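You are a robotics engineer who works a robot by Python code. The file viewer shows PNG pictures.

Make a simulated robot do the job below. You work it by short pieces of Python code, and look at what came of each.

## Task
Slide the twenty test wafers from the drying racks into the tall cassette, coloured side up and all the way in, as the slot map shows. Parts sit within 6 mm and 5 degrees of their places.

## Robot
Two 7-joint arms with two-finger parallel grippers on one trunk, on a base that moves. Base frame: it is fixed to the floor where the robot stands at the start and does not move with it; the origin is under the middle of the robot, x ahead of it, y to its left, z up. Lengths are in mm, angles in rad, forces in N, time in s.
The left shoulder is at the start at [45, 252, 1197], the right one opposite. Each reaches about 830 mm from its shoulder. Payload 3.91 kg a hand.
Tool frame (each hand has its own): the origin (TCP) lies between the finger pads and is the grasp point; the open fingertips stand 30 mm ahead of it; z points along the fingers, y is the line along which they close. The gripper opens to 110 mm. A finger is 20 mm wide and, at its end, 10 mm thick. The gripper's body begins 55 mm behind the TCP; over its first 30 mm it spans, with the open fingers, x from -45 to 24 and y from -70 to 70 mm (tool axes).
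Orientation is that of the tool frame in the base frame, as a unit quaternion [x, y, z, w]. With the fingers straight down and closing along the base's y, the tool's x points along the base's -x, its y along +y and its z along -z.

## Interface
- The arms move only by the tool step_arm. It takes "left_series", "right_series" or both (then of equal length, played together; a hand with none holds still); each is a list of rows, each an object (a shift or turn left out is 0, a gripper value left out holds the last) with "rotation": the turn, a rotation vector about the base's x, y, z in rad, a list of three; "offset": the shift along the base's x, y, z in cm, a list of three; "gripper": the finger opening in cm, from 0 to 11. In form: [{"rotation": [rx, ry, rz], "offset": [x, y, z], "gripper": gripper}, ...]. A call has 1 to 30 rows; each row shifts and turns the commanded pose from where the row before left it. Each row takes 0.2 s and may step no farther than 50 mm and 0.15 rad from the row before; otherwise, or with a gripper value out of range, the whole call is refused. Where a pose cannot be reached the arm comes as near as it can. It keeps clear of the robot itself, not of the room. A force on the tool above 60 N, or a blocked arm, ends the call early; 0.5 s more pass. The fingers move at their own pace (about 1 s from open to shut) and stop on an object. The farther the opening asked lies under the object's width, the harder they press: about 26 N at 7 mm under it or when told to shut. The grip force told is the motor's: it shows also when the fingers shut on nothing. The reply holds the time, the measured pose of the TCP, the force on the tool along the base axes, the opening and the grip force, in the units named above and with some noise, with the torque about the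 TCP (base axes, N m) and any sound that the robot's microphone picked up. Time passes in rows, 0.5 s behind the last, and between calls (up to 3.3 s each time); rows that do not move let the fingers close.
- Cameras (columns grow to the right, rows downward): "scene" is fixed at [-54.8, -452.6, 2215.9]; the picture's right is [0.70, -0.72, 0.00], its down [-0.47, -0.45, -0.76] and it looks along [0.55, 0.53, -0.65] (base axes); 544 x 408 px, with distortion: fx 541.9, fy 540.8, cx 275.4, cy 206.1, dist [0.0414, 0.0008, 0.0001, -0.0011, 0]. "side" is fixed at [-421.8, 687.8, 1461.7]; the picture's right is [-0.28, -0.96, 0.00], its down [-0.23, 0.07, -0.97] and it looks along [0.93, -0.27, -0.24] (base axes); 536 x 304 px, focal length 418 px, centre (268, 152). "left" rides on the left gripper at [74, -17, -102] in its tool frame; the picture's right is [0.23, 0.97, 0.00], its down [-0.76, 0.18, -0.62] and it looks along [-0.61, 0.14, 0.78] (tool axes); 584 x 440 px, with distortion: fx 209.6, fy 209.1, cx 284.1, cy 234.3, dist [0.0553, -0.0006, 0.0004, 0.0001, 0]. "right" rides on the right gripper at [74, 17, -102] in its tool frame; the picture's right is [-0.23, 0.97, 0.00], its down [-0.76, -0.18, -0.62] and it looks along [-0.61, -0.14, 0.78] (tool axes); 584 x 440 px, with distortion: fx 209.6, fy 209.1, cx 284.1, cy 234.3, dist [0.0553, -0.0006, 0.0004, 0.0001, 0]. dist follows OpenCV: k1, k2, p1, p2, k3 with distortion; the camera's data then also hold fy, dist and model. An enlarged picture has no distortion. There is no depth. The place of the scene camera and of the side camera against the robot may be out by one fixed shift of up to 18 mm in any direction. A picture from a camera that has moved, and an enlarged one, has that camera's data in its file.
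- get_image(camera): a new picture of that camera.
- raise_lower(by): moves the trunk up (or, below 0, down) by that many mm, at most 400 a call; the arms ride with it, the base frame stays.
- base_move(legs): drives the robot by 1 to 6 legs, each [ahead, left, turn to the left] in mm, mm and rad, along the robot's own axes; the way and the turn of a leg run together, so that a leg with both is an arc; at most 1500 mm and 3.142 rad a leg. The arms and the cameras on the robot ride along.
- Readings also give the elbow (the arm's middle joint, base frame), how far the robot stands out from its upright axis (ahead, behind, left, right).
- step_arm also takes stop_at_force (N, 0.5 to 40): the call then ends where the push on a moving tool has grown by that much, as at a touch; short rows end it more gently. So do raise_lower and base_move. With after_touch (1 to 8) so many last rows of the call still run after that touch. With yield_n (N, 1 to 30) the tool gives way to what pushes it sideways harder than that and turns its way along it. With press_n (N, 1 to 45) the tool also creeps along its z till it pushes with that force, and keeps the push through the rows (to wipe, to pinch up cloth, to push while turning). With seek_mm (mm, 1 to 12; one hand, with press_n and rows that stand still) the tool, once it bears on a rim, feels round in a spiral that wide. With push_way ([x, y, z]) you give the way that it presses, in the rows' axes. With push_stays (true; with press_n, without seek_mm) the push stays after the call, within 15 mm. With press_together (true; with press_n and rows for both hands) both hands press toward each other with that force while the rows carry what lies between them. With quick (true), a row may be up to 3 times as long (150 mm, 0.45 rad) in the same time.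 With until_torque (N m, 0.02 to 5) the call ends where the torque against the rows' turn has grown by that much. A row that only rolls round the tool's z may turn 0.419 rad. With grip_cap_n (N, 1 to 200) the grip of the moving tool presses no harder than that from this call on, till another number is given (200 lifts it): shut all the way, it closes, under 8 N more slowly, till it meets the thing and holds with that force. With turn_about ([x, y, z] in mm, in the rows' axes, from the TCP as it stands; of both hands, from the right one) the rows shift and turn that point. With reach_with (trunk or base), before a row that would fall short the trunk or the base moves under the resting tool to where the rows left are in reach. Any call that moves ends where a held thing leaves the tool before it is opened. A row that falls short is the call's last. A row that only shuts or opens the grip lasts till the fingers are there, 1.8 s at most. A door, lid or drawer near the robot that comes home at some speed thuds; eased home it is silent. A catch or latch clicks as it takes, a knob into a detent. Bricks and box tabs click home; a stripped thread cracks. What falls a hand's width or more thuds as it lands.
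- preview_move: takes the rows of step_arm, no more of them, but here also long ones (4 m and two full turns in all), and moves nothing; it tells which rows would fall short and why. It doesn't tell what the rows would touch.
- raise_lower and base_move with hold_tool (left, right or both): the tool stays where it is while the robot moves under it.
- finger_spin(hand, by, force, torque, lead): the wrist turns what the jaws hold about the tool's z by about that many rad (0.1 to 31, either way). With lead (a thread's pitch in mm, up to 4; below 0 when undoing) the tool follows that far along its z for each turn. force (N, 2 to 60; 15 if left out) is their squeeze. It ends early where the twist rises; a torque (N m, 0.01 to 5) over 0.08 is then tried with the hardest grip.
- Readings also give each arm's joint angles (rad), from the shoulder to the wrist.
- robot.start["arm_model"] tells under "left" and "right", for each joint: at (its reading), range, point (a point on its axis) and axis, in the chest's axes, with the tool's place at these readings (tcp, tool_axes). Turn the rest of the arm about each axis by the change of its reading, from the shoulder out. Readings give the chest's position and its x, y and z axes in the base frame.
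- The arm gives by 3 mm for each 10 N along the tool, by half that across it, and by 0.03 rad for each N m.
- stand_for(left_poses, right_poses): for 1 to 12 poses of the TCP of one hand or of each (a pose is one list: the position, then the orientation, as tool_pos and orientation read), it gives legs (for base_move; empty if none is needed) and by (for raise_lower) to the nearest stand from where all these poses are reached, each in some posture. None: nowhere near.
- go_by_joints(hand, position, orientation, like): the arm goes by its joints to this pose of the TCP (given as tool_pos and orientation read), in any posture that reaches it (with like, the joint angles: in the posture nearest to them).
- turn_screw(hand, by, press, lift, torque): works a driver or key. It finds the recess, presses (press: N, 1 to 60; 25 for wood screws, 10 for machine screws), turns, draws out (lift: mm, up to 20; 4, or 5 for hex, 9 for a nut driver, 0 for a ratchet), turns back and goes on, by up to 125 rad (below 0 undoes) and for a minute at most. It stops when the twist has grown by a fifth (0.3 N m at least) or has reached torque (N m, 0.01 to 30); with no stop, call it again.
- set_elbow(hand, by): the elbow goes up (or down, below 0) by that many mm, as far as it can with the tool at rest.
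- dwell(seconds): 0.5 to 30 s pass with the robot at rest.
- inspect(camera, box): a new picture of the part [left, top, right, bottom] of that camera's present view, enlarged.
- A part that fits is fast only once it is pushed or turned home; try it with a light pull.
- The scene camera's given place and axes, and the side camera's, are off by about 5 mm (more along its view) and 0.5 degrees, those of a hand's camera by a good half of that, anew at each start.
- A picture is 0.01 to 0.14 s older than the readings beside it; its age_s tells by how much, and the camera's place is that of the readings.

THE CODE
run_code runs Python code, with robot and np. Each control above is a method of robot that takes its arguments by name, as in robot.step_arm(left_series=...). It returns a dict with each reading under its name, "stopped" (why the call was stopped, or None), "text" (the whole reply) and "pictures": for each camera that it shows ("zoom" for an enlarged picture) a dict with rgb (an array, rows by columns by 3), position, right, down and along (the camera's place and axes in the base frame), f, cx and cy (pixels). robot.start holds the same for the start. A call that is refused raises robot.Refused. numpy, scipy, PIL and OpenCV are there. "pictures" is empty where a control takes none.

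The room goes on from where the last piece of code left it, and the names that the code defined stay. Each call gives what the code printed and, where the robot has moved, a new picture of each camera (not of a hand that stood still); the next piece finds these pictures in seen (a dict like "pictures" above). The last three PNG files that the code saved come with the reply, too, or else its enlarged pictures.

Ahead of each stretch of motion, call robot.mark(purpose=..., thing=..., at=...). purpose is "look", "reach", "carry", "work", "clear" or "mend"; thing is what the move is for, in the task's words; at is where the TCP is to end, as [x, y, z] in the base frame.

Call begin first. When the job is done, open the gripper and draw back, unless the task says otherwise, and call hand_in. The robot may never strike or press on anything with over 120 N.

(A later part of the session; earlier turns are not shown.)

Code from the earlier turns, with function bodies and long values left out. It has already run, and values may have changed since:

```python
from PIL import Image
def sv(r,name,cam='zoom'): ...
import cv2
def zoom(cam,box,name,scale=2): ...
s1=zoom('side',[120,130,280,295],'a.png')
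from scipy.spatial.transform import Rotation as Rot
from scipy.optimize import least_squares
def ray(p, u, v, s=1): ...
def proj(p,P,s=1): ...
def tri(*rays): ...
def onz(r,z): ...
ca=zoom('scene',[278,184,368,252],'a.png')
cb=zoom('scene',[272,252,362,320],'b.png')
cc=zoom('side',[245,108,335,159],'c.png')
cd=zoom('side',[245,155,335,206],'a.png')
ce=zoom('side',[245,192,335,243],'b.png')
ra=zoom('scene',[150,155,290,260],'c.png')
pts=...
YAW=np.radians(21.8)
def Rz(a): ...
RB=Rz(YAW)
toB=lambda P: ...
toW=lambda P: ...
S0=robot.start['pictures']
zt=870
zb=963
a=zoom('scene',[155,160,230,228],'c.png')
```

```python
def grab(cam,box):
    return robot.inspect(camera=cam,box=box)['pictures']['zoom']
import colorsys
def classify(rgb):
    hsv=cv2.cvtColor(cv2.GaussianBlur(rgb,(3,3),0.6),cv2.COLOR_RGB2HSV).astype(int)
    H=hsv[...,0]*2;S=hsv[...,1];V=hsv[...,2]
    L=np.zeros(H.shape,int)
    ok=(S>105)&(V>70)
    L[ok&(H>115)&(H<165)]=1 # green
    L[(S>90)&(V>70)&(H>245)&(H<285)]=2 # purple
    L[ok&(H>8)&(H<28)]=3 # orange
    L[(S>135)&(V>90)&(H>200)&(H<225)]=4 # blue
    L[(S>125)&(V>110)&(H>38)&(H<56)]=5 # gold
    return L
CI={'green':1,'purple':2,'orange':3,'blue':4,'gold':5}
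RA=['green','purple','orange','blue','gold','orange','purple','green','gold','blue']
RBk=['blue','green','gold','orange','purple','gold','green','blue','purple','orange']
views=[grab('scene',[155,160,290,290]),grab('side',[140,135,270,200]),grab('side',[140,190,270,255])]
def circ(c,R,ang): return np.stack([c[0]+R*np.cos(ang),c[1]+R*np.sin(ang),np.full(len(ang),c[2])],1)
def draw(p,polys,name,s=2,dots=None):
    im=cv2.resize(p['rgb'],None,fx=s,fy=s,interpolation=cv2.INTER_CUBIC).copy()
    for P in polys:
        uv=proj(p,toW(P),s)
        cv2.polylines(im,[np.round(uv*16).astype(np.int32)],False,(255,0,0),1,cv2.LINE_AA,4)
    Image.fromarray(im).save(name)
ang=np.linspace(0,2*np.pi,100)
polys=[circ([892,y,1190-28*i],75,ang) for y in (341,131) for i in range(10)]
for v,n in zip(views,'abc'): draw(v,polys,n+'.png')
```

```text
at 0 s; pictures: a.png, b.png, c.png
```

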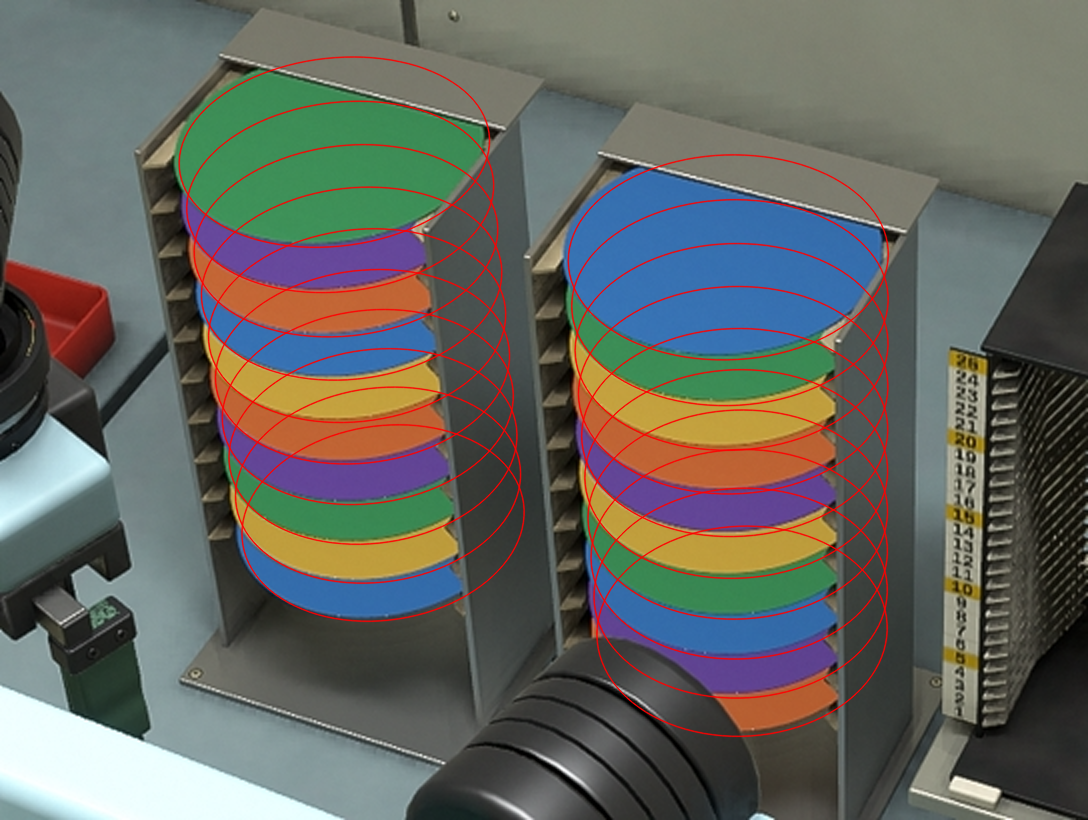

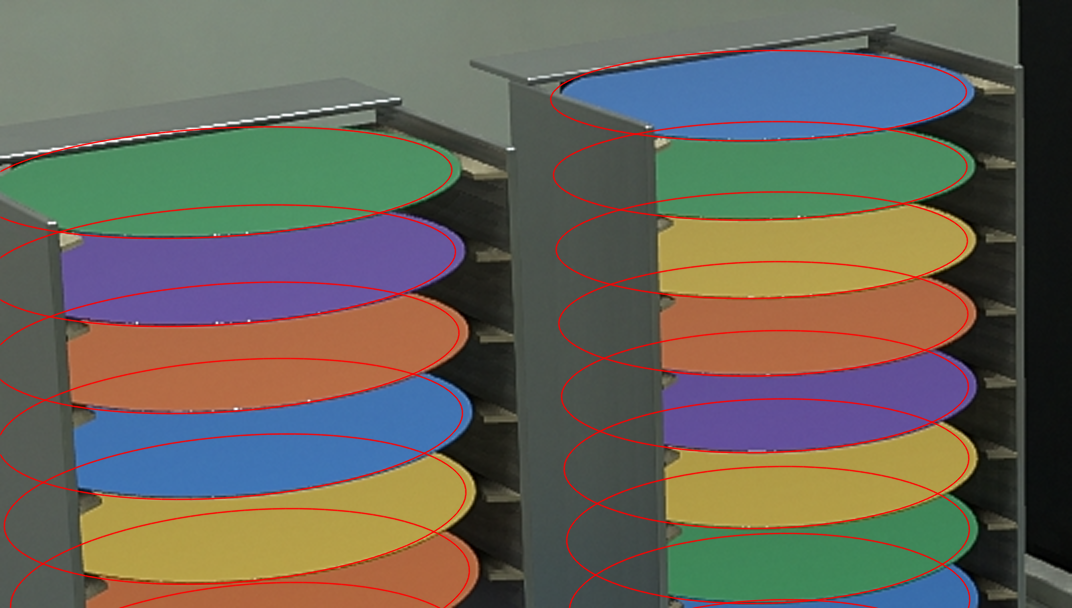

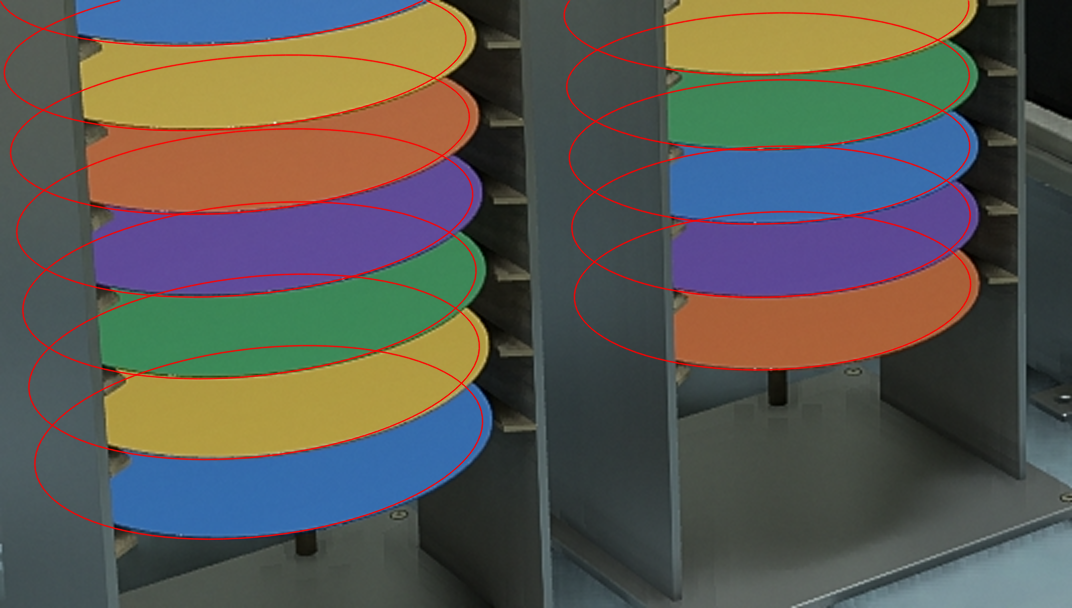

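```python
g1=zoom('side',[430,20,536,130],'a.png'); g2=zoom('scene',[85,165,185,290],'b.png'); g3=zoom('left',[0,120,300,345],'c.png')
AM=robot.start['arm_model']
def fk(q,hand='left',full=False):
    m=AM[hand]; T=np.eye(4); Ps=[];Ax=[]
    for i in range(7):
        p=np.array(m['point'][i]);a=np.array(m['axis'][i]);a=a/np.linalg.norm(a)
        Ps.append(T[:3,:3]@p+T[:3,3]);Ax.append(T[:3,:3]@a)
        R=Rot.from_rotvec(a*(q[i]-m['at'][i])).as_matrix()
        M=np.eye(4);M[:3,:3]=R;M[:3,3]=p-R@p
        T=T@M
    p=T[:3,:3]@np.array(m['tcp'])+T[:3,3]; R=T[:3,:3]@np.array(m['tool_axes']).T
    return (p,R,np.array(Ps),np.array(Ax)) if full else (p,R)
st=robot.start
Cp=np.array(st['chest position']);Ca=np.array(st['chest axes']).T
p,R,Ps,Ax=fk(st['left_joint angles'],full=True)
print(Cp+Ca@p, (Ca@R).round(3)); print(Ps@Ca.T+Cp)
```

```text
2.76 times; it has an f, cx and cy of its own 1154.1 -204.7 364.8 (304, 536, 3)
3.28 times; it has an f, cx and cy of its own 1775.8 729.6 134.6 (410, 544, 3)
1.99 times; it has an f, cx and cy of its own 417.9 537.3 224.8 (443, 584, 3)
[ 298.09  311.97 1381.45] [[-1. -0.  0.]
 [-0.  1.  0.]
 [-0.  0. -1.]]
[[  43.8   182.4  1197.29]
 [  43.8   252.4  1197.29]
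 [  46.54  325.01 1265.74]
 [  74.88  479.97 1440.  ]
 [ 149.56  438.97 1497.61]
 [ 298.03  311.89 1571.45]
 [ 297.99  311.94 1516.47]]
at 0 s; pictures: a.png, b.png, c.png
```

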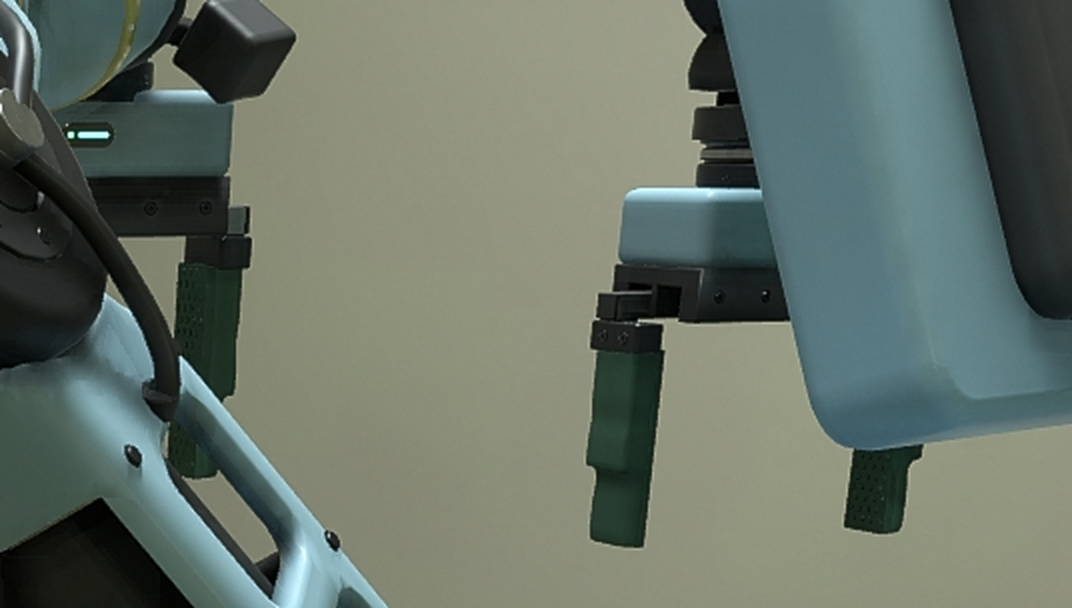

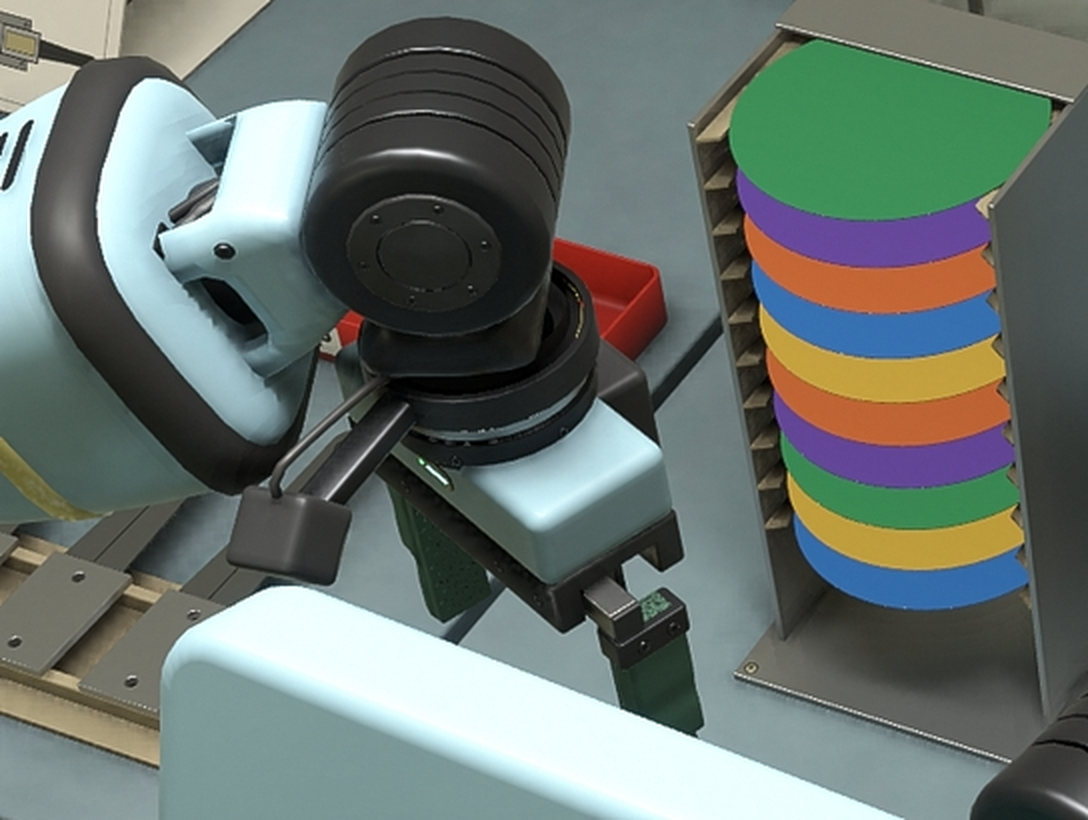

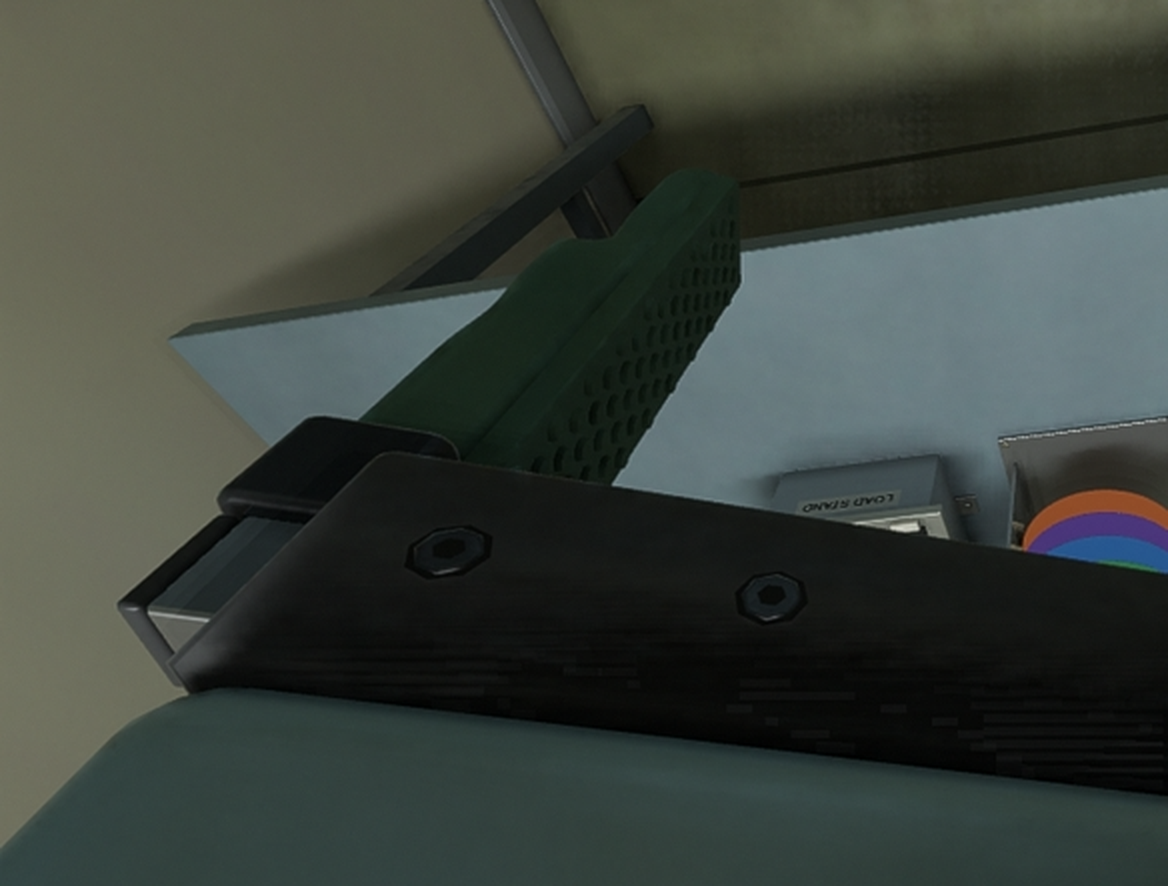

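```python
fwd=toW([1,0,0]);lft=toW([0,1,0]);up=np.array([0,0,1.])
R1=np.stack([-lft,-up,fwd],1); R2=np.stack([lft,up,fwd],1)
print(np.linalg.det(R1),np.linalg.det(R2))
corners=[[X,Y,Z] for X in (650,815) for (Y,Z) in ((341,938),(341,1190),(-97,975),(-97,1210))]
for R in (R1,R2):
    q=Rot.from_matrix(R).as_quat()
    r=robot.stand_for(left_poses=[list(map(float,toW(c)))+list(map(float,q)) for c in corners])
    print(r['text'] if isinstance(r,dict) else r)
rng=np.array(AM['left']['range'])
def ik(p,R,q0,Cp,Ca,w=0.02,qref=None):
    pc=Ca.T@(p-Cp);Rc=Ca.T@R
    qref=q0 if qref is None else qref
    def f(q):
        a,B=fk(q); return np.r_[(a-pc)/10,Rot.from_matrix(B@Rc.T).as_rotvec()*30,w*(q-qref)]
    s=least_squares(f,np.clip(q0,rng[:,0]+1e-3,rng[:,1]-1e-3),bounds=(rng[:,0],rng[:,1]))
    return s.x,np.linalg.norm(s.fun[:6])
q0=np.array(st['left_joint angles'])
rs=np.random.RandomState(0)
for nm,R in (('R1',R1),('R2',R2)):
    sols=[]
    for t in range(25):
        q,e=ik(toW([680,131,1100]),R,rs.uniform(rng[:,0],rng[:,1]),Cp,Ca)
        if e<0.05: sols.append(q)
    for q in sorted(sols,key=lambda q:q[0]):
        print(nm,q,'elbow',(Cp+Ca@fk(q,full=True)[2][3]).round())
```

```text
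1.0 1.0
legs: [[0.0, 0.0, -0.262]]
by: -100.0
legs: [[150.0, 0.0, 0.0]]
by: 0.0
R1 [-0.54  2.57  0.25  2.07  0.07 -1.44 -2.13] elbow [ 282.  428. 1354.]
R1 [ 0.67  0.27 -0.02  2.07 -0.38 -0.94  2.08] elbow [172. 342. 902.]
R1 [ 0.67  0.31 -0.05  2.07 -0.38 -0.96  2.13] elbow [172. 354. 906.]
R1 [ 0.68  0.05  0.13  2.07 -0.32 -0.86  1.79] elbow [180. 274. 893.]
R1 [ 0.68  0.44 -0.14  2.07  2.75  1.01 -0.86] elbow [170. 391. 921.]
R1 [ 0.69  0.5  -0.18  2.07 -0.4  -1.04  2.35] elbow [171. 407. 930.]
R1 [ 0.7  -0.06  0.21  2.07  2.86  0.82 -1.51] elbow [185. 237. 895.]
R1 [ 0.7  -0.06  0.21  2.07  2.86  0.82 -1.51] elbow [185. 237. 895.]
R1 [ 0.71  0.58 -0.25  2.07  2.74  1.07 -0.7 ] elbow [171. 429. 944.]
R1 [ 0.73 -0.2   0.31  2.07 -0.22 -0.79  1.43] elbow [194. 195. 904.]
R1 [ 0.82 -0.4   0.48  2.07 -0.1  -0.75  1.09] elbow [210. 135. 932.]
R1 [ 0.82 -0.4   0.48  2.07 -0.1  -0.75  1.09] elbow [210. 135. 932.]
R1 [ 1.11  1.02 -0.9   2.07 -0.33 -1.27  3.  ] elbow [ 192.  524. 1070.]
R1 [ 1.63  1.11 -1.54  2.07 -0.25 -1.35 -3.  ] elbow [ 211.  538. 1148.]
R1 [ 1.63  1.11 -1.54  2.07 -0.25 -1.35 -3.  ] elbow [ 211.  538. 1148.]
R1 [ 1.7   1.11 -1.63  2.07 -0.24 -1.36 -2.97] elbow [ 214.  538. 1158.]
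R2 [-0.54  2.57  0.25  2.07  0.07 -1.44  1.01] elbow [ 282.  428. 1354.]
R2 [-0.54  2.57  0.25  2.07  0.07 -1.44  1.01] elbow [ 282.  428. 1354.]
R2 [0.68 0.03 0.15 2.07 2.83 0.85 1.76] elbow [181. 265. 893.]
R2 [0.68 0.03 0.15 2.07 2.83 0.85 1.75] elbow [181. 265. 893.]
R2 [ 0.69  0.    0.16  2.07 -0.3  -0.84 -1.42] elbow [182. 258. 893.]
R2 [ 0.69 -0.02  0.18  2.07  2.85  0.84  1.69] elbow [183. 251. 893.]
R2 [ 0.7   0.56 -0.23  2.07 -0.4  -1.06 -0.73] elbow [171. 422. 939.]
R2 [ 0.71  0.57 -0.24  2.07  2.74  1.06  2.43] elbow [171. 425. 941.]
R2 [ 0.73  0.62 -0.29  2.07 -0.4  -1.09 -0.65] elbow [172. 440. 952.]
R2 [ 0.75 -0.25  0.35  2.07 -0.19 -0.78 -1.79] elbow [197. 181. 909.]
R2 [ 1.11  1.02 -0.9   2.07  2.81  1.27  3.  ] elbow [ 192.  524. 1070.]
R2 [ 1.65  1.11 -1.57  2.07 -0.25 -1.36  0.15] elbow [ 212.  538. 1152.]
at 0 s; pictures: scene, side
```

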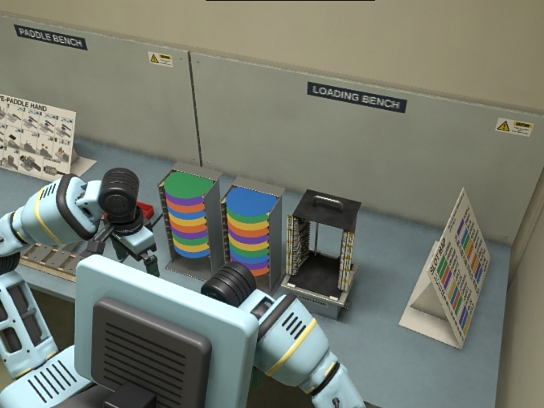

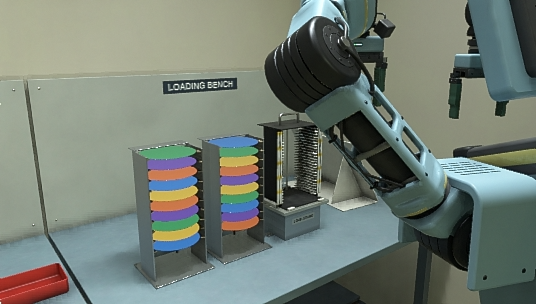

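```python
q=Rot.from_matrix(R2).as_quat()
for c in corners:
    r=robot.stand_for(left_poses=[list(map(float,toW(c)))+list(map(float,q))])
    print(c,r['text'].replace('\n',' '))
def evalstand(dx,dy,th,dz,R,qref):
    Rb=Rz(th); cp=Rb@(Cp-[-6,2,0])+[dx-6,dy+2,dz]; ca_=Rb@Ca
    out=[]
    for c in corners+[[650,131,1190],[815,131,938]]:
        q,e=ik(toW(c),R,qref,cp,ca_,w=0.3)
        out.append((c,q,e,toB(cp+ca_@fk(q,full=True)[2][3])))
    return out
qref=np.array([1.2,0.9,-1.0,1.7,-0.3,-1.1,-0.2])
for stand in [(0,0,0,0),(80,0,0,0),(50,0,-0.15,-60)]:
    print(stand)
    for c,q,e,el in evalstand(*stand,R2,qref): print('  ',c,q,round(e,2),el.round())
```

```text
[650, 341, 938] legs: [] by: 0.0
[650, 341, 1190] legs: [] by: 0.0
[650, -97, 975] legs: [] by: 0.0
[650, -97, 1210] legs: [] by: 0.0
[815, 341, 938] legs: [] by: -100.0
[815, 341, 1190] legs: [] by: 0.0
[815, -97, 975] legs: [[75.0, 0.0, 0.0]] by: -100.0
[815, -97, 1210] legs: [[75.0, 0.0, 0.0]] by: 0.0
(0, 0, 0, 0)
   [650, 341, 938] [ 0.83  1.44 -1.24  1.85 -0.85 -1.07  0.8 ] 0.01 [ 294.  506. 1139.]
   [650, 341, 1190] [ 1.34  1.8  -1.1   2.19 -0.1  -0.81  0.21] 0.01 [ 226.  537. 1235.]
   [650, -97, 975] [ 1.16  0.33 -1.19  1.52 -0.7  -1.42 -0.04] 0.0 [391. 204. 983.]
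   [650, -97, 1210] [ 1.53  0.35 -1.04  1.77 -0.34 -1.63 -0.43] 0.0 [ 449.  187. 1090.]
   [815, 341, 938] [ 1.02  1.06 -1.01  1.16 -0.98 -0.56  0.79] 0.02 [ 356.  428. 1062.]
   [815, 341, 1190] [ 1.36  1.3  -0.89  1.52  0.06 -0.55 -0.25] 0.01 [ 348.  472. 1155.]
   [815, -97, 975] [ 1.43  0.12 -1.2   0.68 -0.69 -0.91  0.25] 0.02 [ 418.  119. 1050.]
   [815, -97, 1210] [ 1.68  0.25 -1.03  1.06 -0.3  -1.08 -0.33] 0.01 [ 456.  150. 1136.]
   [650, 131, 1190] [ 1.3   1.06 -0.87  2.23 -0.1  -1.42 -0.29] 0.0 [ 386.  419. 1108.]
   [815, 131, 938] [ 1.15  0.7  -1.05  1.2  -0.73 -0.81  0.31] 0.01 [ 397.  323. 1020.]
(80, 0, 0, 0)
   [650, 341, 938] [ 0.8   1.6  -1.43  2.02 -0.94 -1.24  0.92] 0.01 [ 344.  493. 1180.]
   [650, 341, 1190] [ 1.48  2.06 -1.31  2.38 -0.21 -0.75  0.34] 0.01 [ 216.  517. 1260.]
   [650, -97, 975] [ 1.04  0.42 -1.21  1.82 -0.78 -1.59 -0.11] 0.0 [444. 211. 961.]
   [650, -97, 1210] [ 1.48  0.39 -1.06  2.06 -0.38 -1.86 -0.49] 0.0 [ 520.  175. 1076.]
   [815, 341, 938] [ 0.88  1.3  -1.1   1.48 -0.92 -0.76  0.86] 0.01 [ 390.  453. 1105.]
   [815, 341, 1190] [ 1.27  1.59 -0.95  1.81 -0.05 -0.6   0.06] 0.0 [ 354.  489. 1201.]
   [815, -97, 975] [ 1.25  0.36 -1.14  1.27 -0.66 -1.17  0.05] 0.01 [ 484.  176. 1008.]
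   [815, -97, 1210] [ 1.58  0.41 -1.01  1.52 -0.27 -1.35 -0.39] 0.0 [ 530.  178. 1106.]
   [650, 131, 1190] [ 1.23  1.24 -0.85  2.51 -0.07 -1.56 -0.2 ] 0.0 [ 427.  432. 1131.]
   [815, 131, 938] [ 0.99  0.9  -1.04  1.58 -0.7  -0.99  0.28] 0.01 [ 437.  360. 1024.]
(50, 0, -0.15, -60)
   [650, 341, 938] [ 0.96  1.85 -1.6   2.15 -0.86 -1.25  0.99] 0.01 [ 345.  478. 1189.]
   [650, 341, 1190] [ 1.58  2.26 -1.22  2.35  0.1  -0.65  0.14] 0.01 [ 198.  502. 1210.]
   [650, -97, 975] [ 1.1   0.58 -1.1   1.97 -0.66 -1.69 -0.2 ] 0.0 [473. 208. 932.]
   [650, -97, 1210] [ 1.6   0.55 -0.96  2.08 -0.24 -1.91 -0.55] 0.01 [ 536.  162. 1060.]
   [815, 341, 938] [ 0.96  1.57 -1.24  1.61 -0.76 -0.83  0.93] 0.01 [ 401.  451. 1119.]
   [815, 341, 1190] [ 1.36  1.8  -0.97  1.79  0.17 -0.56 -0.05] 0.01 [ 349.  478. 1179.]
   [815, -97, 975] [ 1.28  0.56 -1.04  1.44 -0.53 -1.24 -0.06] 0.0 [502. 186. 972.]
   [815, -97, 1210] [ 1.65  0.57 -0.94  1.54 -0.17 -1.39 -0.48] 0.0 [ 540.  169. 1078.]
   [650, 131, 1190] [ 1.37  1.47 -0.78  2.51  0.17 -1.56 -0.19] 0.01 [ 427.  431. 1128.]
   [815, 131, 938] [ 0.97  1.14 -0.97  1.73 -0.52 -1.06  0.26] 0.0 [ 452.  374. 1017.]
at 0 s; pictures: scene, side
```

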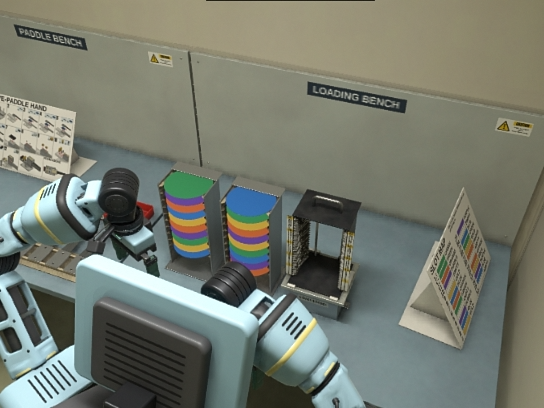

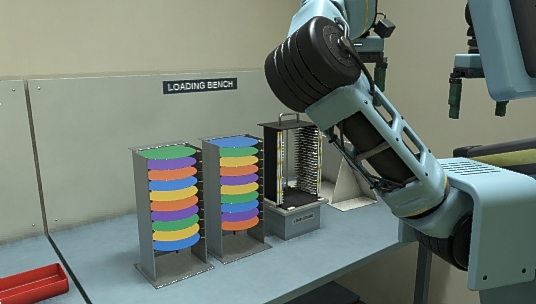

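```python
def rows_between(poses,p0,R0):
    rows=[]
    for p,R in poses:
        rows.append({'offset':list(map(float,(np.array(p)-p0)/10)),'rotation':list(map(float,Rot.from_matrix(R@R0.T).as_rotvec()))})
        p0=np.array(p);R0=R
    return rows
p0=np.array(st['left_tool_pos']);R0=Rot.from_quat(st['left_orientation']).as_matrix()
tour=[[690,341,1190],[815,341,1190],[650,341,1190],[650,-97,1210],[815,-97,1210],[650,-97,1210],[650,341,938],[815,341,938],[650,341,938],[650,-97,975],[815,-97,975]]
for R in (R2,R1):
    r=robot.preview_move(left_series=rows_between([(toW(c),R) for c in tour],p0,R0))
    print(r['text'])
```

```text
every row is in reach
left hand would fall short: row 11 (row 11: joint 7 at its end (1 is at the shoulder); short by 18.0 mm and 0.0 rad; another posture of the arm reaches the last pose; with reach_with the robot looks for a place from which the rows are in reach)
at 0 s; pictures: scene, side
```

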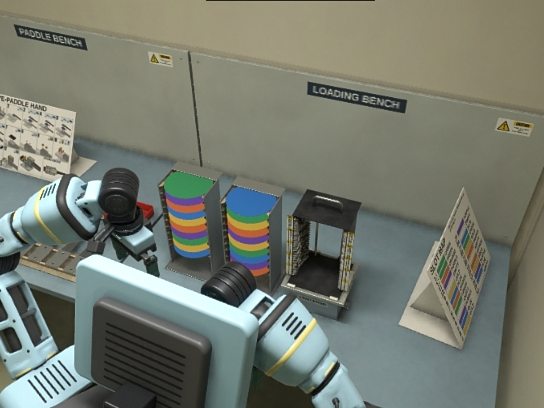

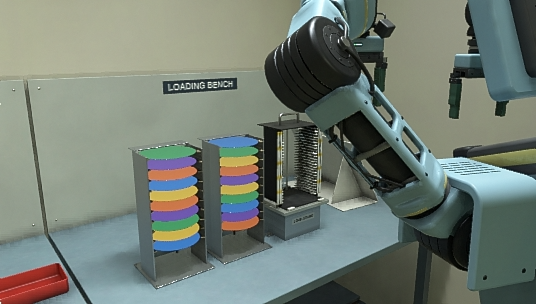

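```python
LOG=[]
def pose_of(r): return np.array(r['left_tool_pos'],float),Rot.from_quat(r['left_orientation']).as_matrix()
def report(r):
    p,R=pose_of(r); e=Rot.from_matrix(R@R2.T).as_rotvec()
    print('t',r['clock'],'stop',r['stopped'],'B',toB(p),'rot mrad',toB(e)*1000,'F',toB(r['left_force']),'M',toB(r['left_moment']),'w',r['left_gripper_width'],'gf',r['left_grip_force'])
    print('   q',np.array(r['left_joint angles']),'elbow',toB(r['left_elbow']).round(),'chest',r['chest position'])
CMD={'p':p0.copy(),'R':R0.copy()}
def send(poses,grips=None,**kw):
    rows=rows_between(poses,CMD['p'],CMD['R'])
    if grips is not None:
        for row,g in zip(rows,grips):
            if g is not None: row['gripper']=float(g)/10
    r=robot.step_arm(left_series=rows,**kw)
    CMD['p']=np.array(poses[-1][0],float);CMD['R']=poses[-1][1]
    LOG.append((CMD['p'].copy(),CMD['R'].copy(),{k:v for k,v in r.items() if k!='pictures'}))
    return r
def ease(n):
    t=np.arange(1,n+1)/n; return 0.35*t+0.65*(1-np.cos(np.pi*t))/2
tgt=toW([715,341,1163])
rv=Rot.from_matrix(R2@R0.T).as_rotvec(); print(np.linalg.norm(rv))
n=24
poses=[(p0+(tgt-p0)*s,Rot.from_rotvec(rv*s).as_matrix()@R0) for s in ease(n)]
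print(robot.preview_move(left_series=rows_between(poses,p0,R0))['text'], max(np.diff(ease(n)))*np.linalg.norm(rv))
robot.mark(purpose='reach',thing='purple wafer',at=list(map(float,tgt)))
r=send(poses,[110+(16-110)*s for s in ease(n)]); print(r['text']); report(r)
```

```text
1.8915110686477152
every row is in reach 0.1078243510508959
clock: 5.5
left_tool_pos: [539.2, 581.9, 1162.7]
left_orientation: [0.397, 0.586, 0.585, 0.397]
left_force: [0.7, 0.6, 0.0]
left_moment: [0.0, 0.02, 0.01]
left_gripper_width: 15.8
left_grip_force: 0.1
left_joint angles: [0.272, 1.243, 0.227, 1.941, 0.047, -0.705, -0.394]
left_elbow: [66.6, 569.4, 1095.5]
right_tool_pos: [299.0, 6.3, 1347.8]
right_orientation: [0.0, 1.0, 0.0, -0.001]
right_force: [-0.4, -0.1, 0.2]
right_moment: [0.04, 0.01, -0.01]
right_gripper_width: 110.1
right_grip_force: 0.0
right_joint angles: [2.496, 0.12, -1.124, 1.564, -0.932, 2.009, -1.415]
right_elbow: [316.3, -263.0, 1391.9]
left joints allow a turn about the tool's z of: [2.967, -6.283]
trunk travel left (down, up): [-454.0, 60.0]
robot x, y, heading: [-6.1, 1.9, 0.001]
stands out: [570.0, 280.0, 640.0, 333.0]
chest position: [25.4, 0.2, 1204.5]
chest axes: [[0.9408, 0.0, -0.339], [0.0, 1.0, 0.0], [0.339, 0.0, 0.9408]]
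t 5.5 stop None B [ 716.74  340.04 1162.7 ] rot mrad [-0.79  1.17 -1.37] F [0.87 0.3  0.  ] M [0.01 0.02 0.01] w 15.8 gf 0.1
   q [ 0.27  1.24  0.23  1.94  0.05 -0.7  -0.39] elbow [ 273.  504. 1096.] chest [25.4, 0.2, 1204.5]
at 6 s; pictures: scene, left, side
```

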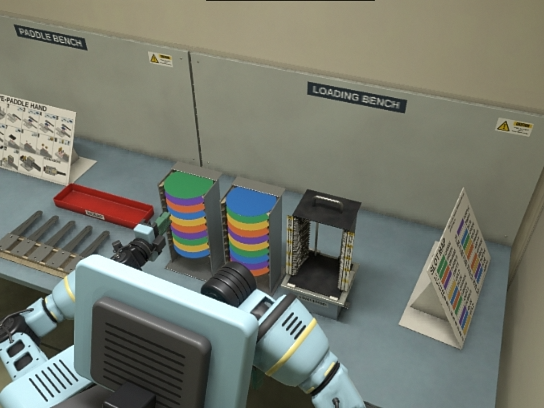

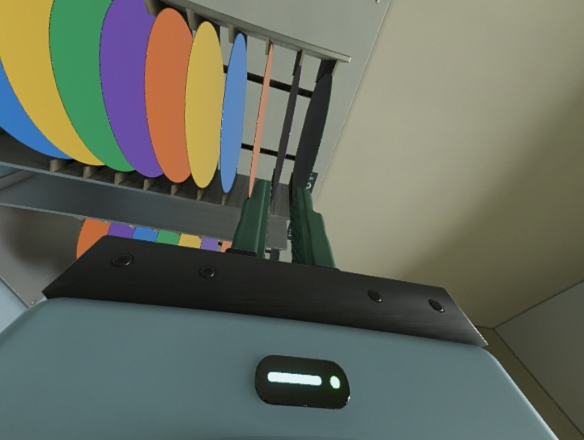

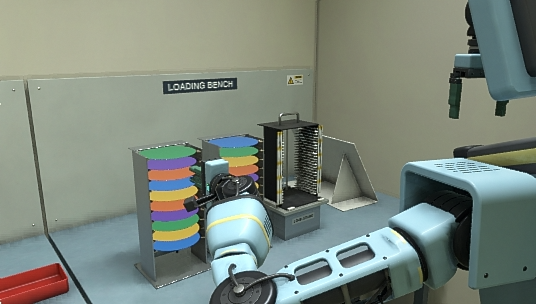

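```python
st1=robot.dwell(seconds=0.5) if False else r
h1=zoom('left',[120,0,400,210],'a.png'); h1f=zoom('left',[225,165,345,270],'b.png'); f1=zoom('scene',[110,195,200,263],'c.png')
h1full=robot.get_image(camera='left'); print(h1full.keys()); 
for k in ('position','right','down','along'): print(k,np.round(h1[k],4).tolist())
```

```text
2.14 times; it has an f, cx and cy of its own 448.4 340.1 474.4 (443, 584, 3)
4.22 times; it has an f, cx and cy of its own 885.1 288.1 291.7 (443, 584, 3)
6.02 times; it has an f, cx and cy of its own 3262.8 993.9 66.9 (410, 544, 3)
dict_keys(['stopped', 'text', 'taken', 'pictures'])
position [416.9, 612.7, 1146.8]
right [-0.0829, 0.2104, 0.974]
down [-0.298, -0.938, 0.1772]
along [0.951, -0.2755, 0.1405]
at 6 s; pictures: a.png, b.png, c.png
```

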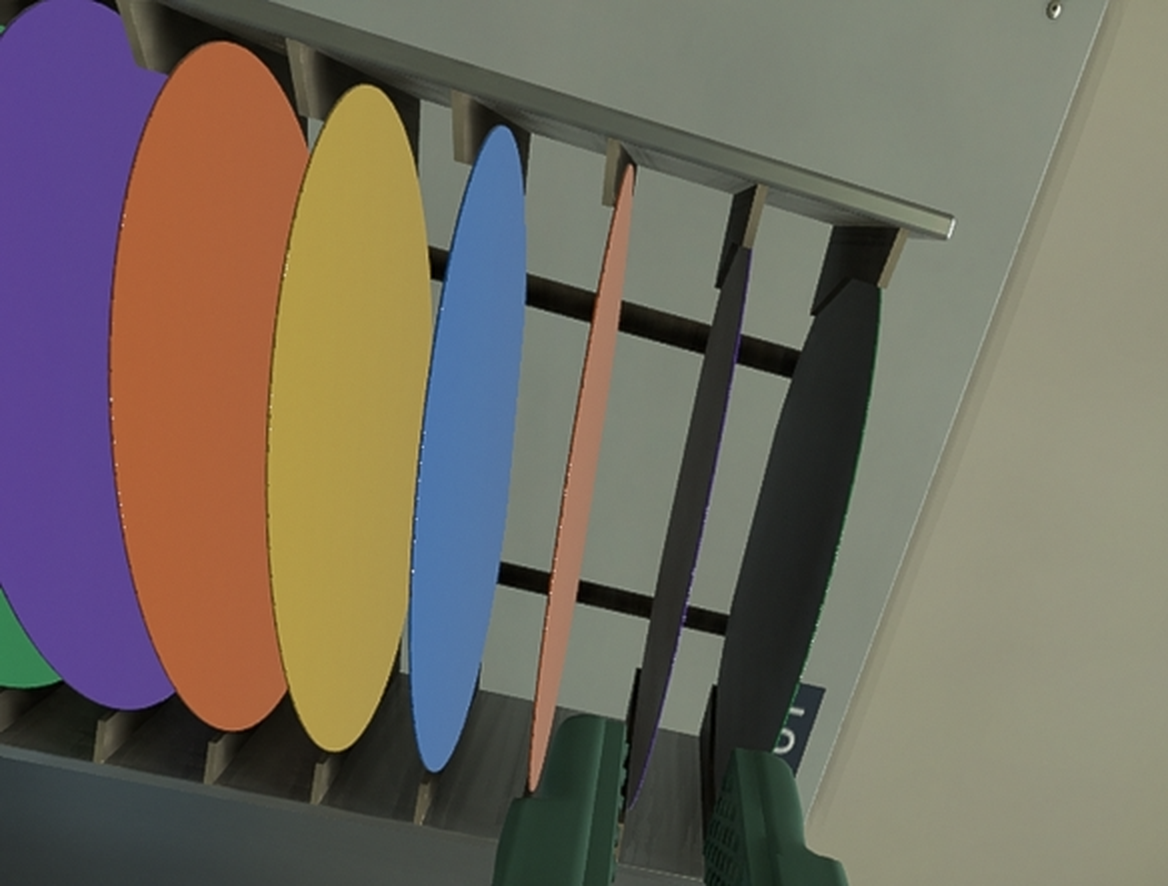

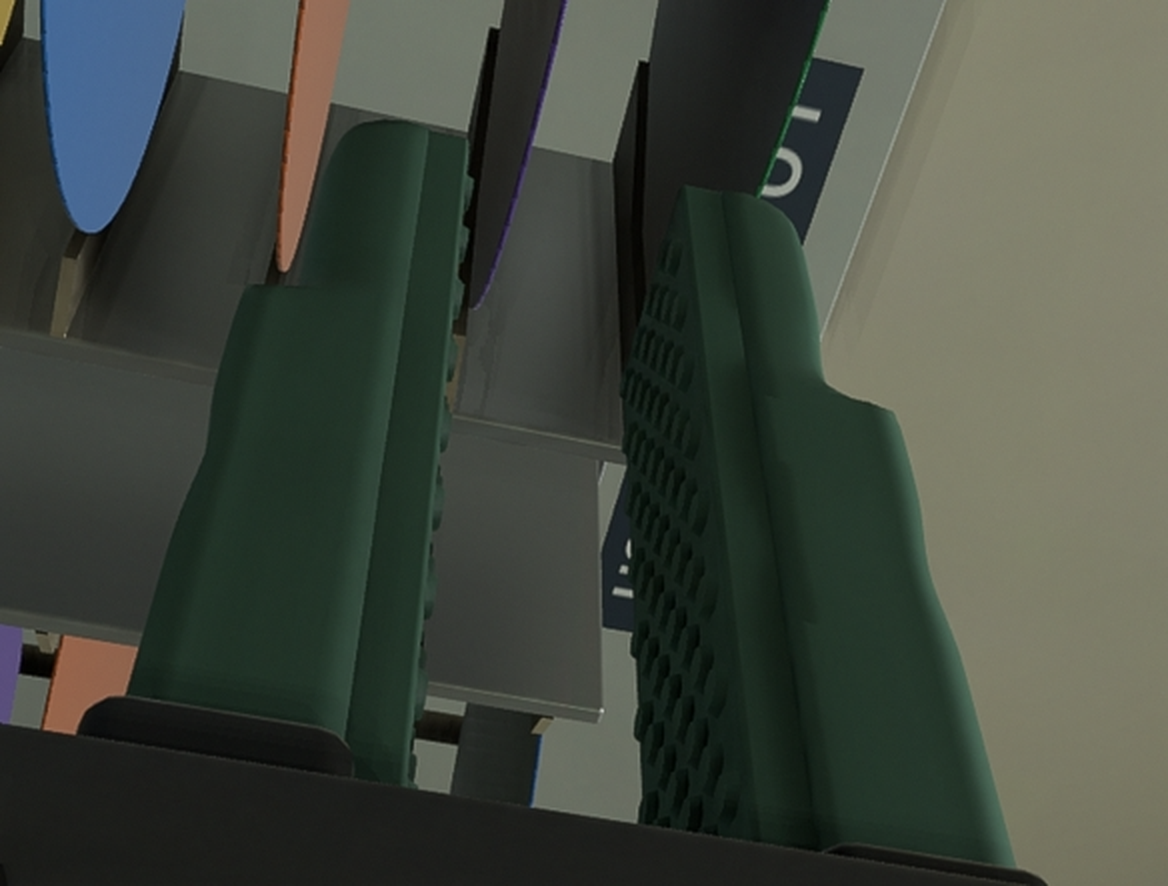

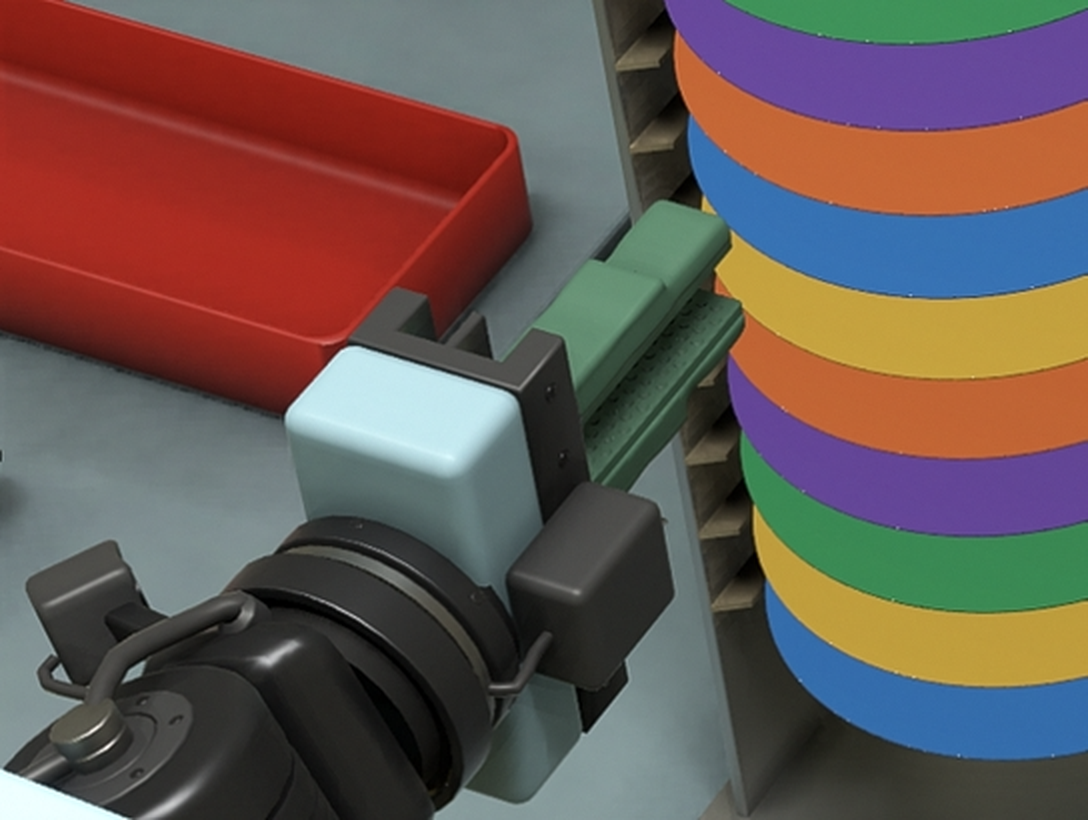

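```python
f2=grab('side',[150,135,240,186]); 
h1b=grab('left',[0,0,260,195])
pT,RT=pose_of(r)
def tipsT(w): return np.array([[x,y*w/2,z] for y in (1,-1) for (x,z) in ((10,-30),(10,30),(-10,30),(-10,-30))],float)
def tool2B(P,pT,RT): return toB(np.array(P)@RT.T+pT)
T=tool2B(tipsT(15.8),pT,RT)
polys=[circ([892,y,1190-28*i],75,ang) for y in (341,) for i in range(10)]+[T[:4],T[4:]]
draw(h1,polys,'a.png');draw(h1f,polys[-2:],'b.png');draw(f1,polys[-2:],'c.png')
```

```text
at 6 s; pictures: a.png, b.png, c.png
```

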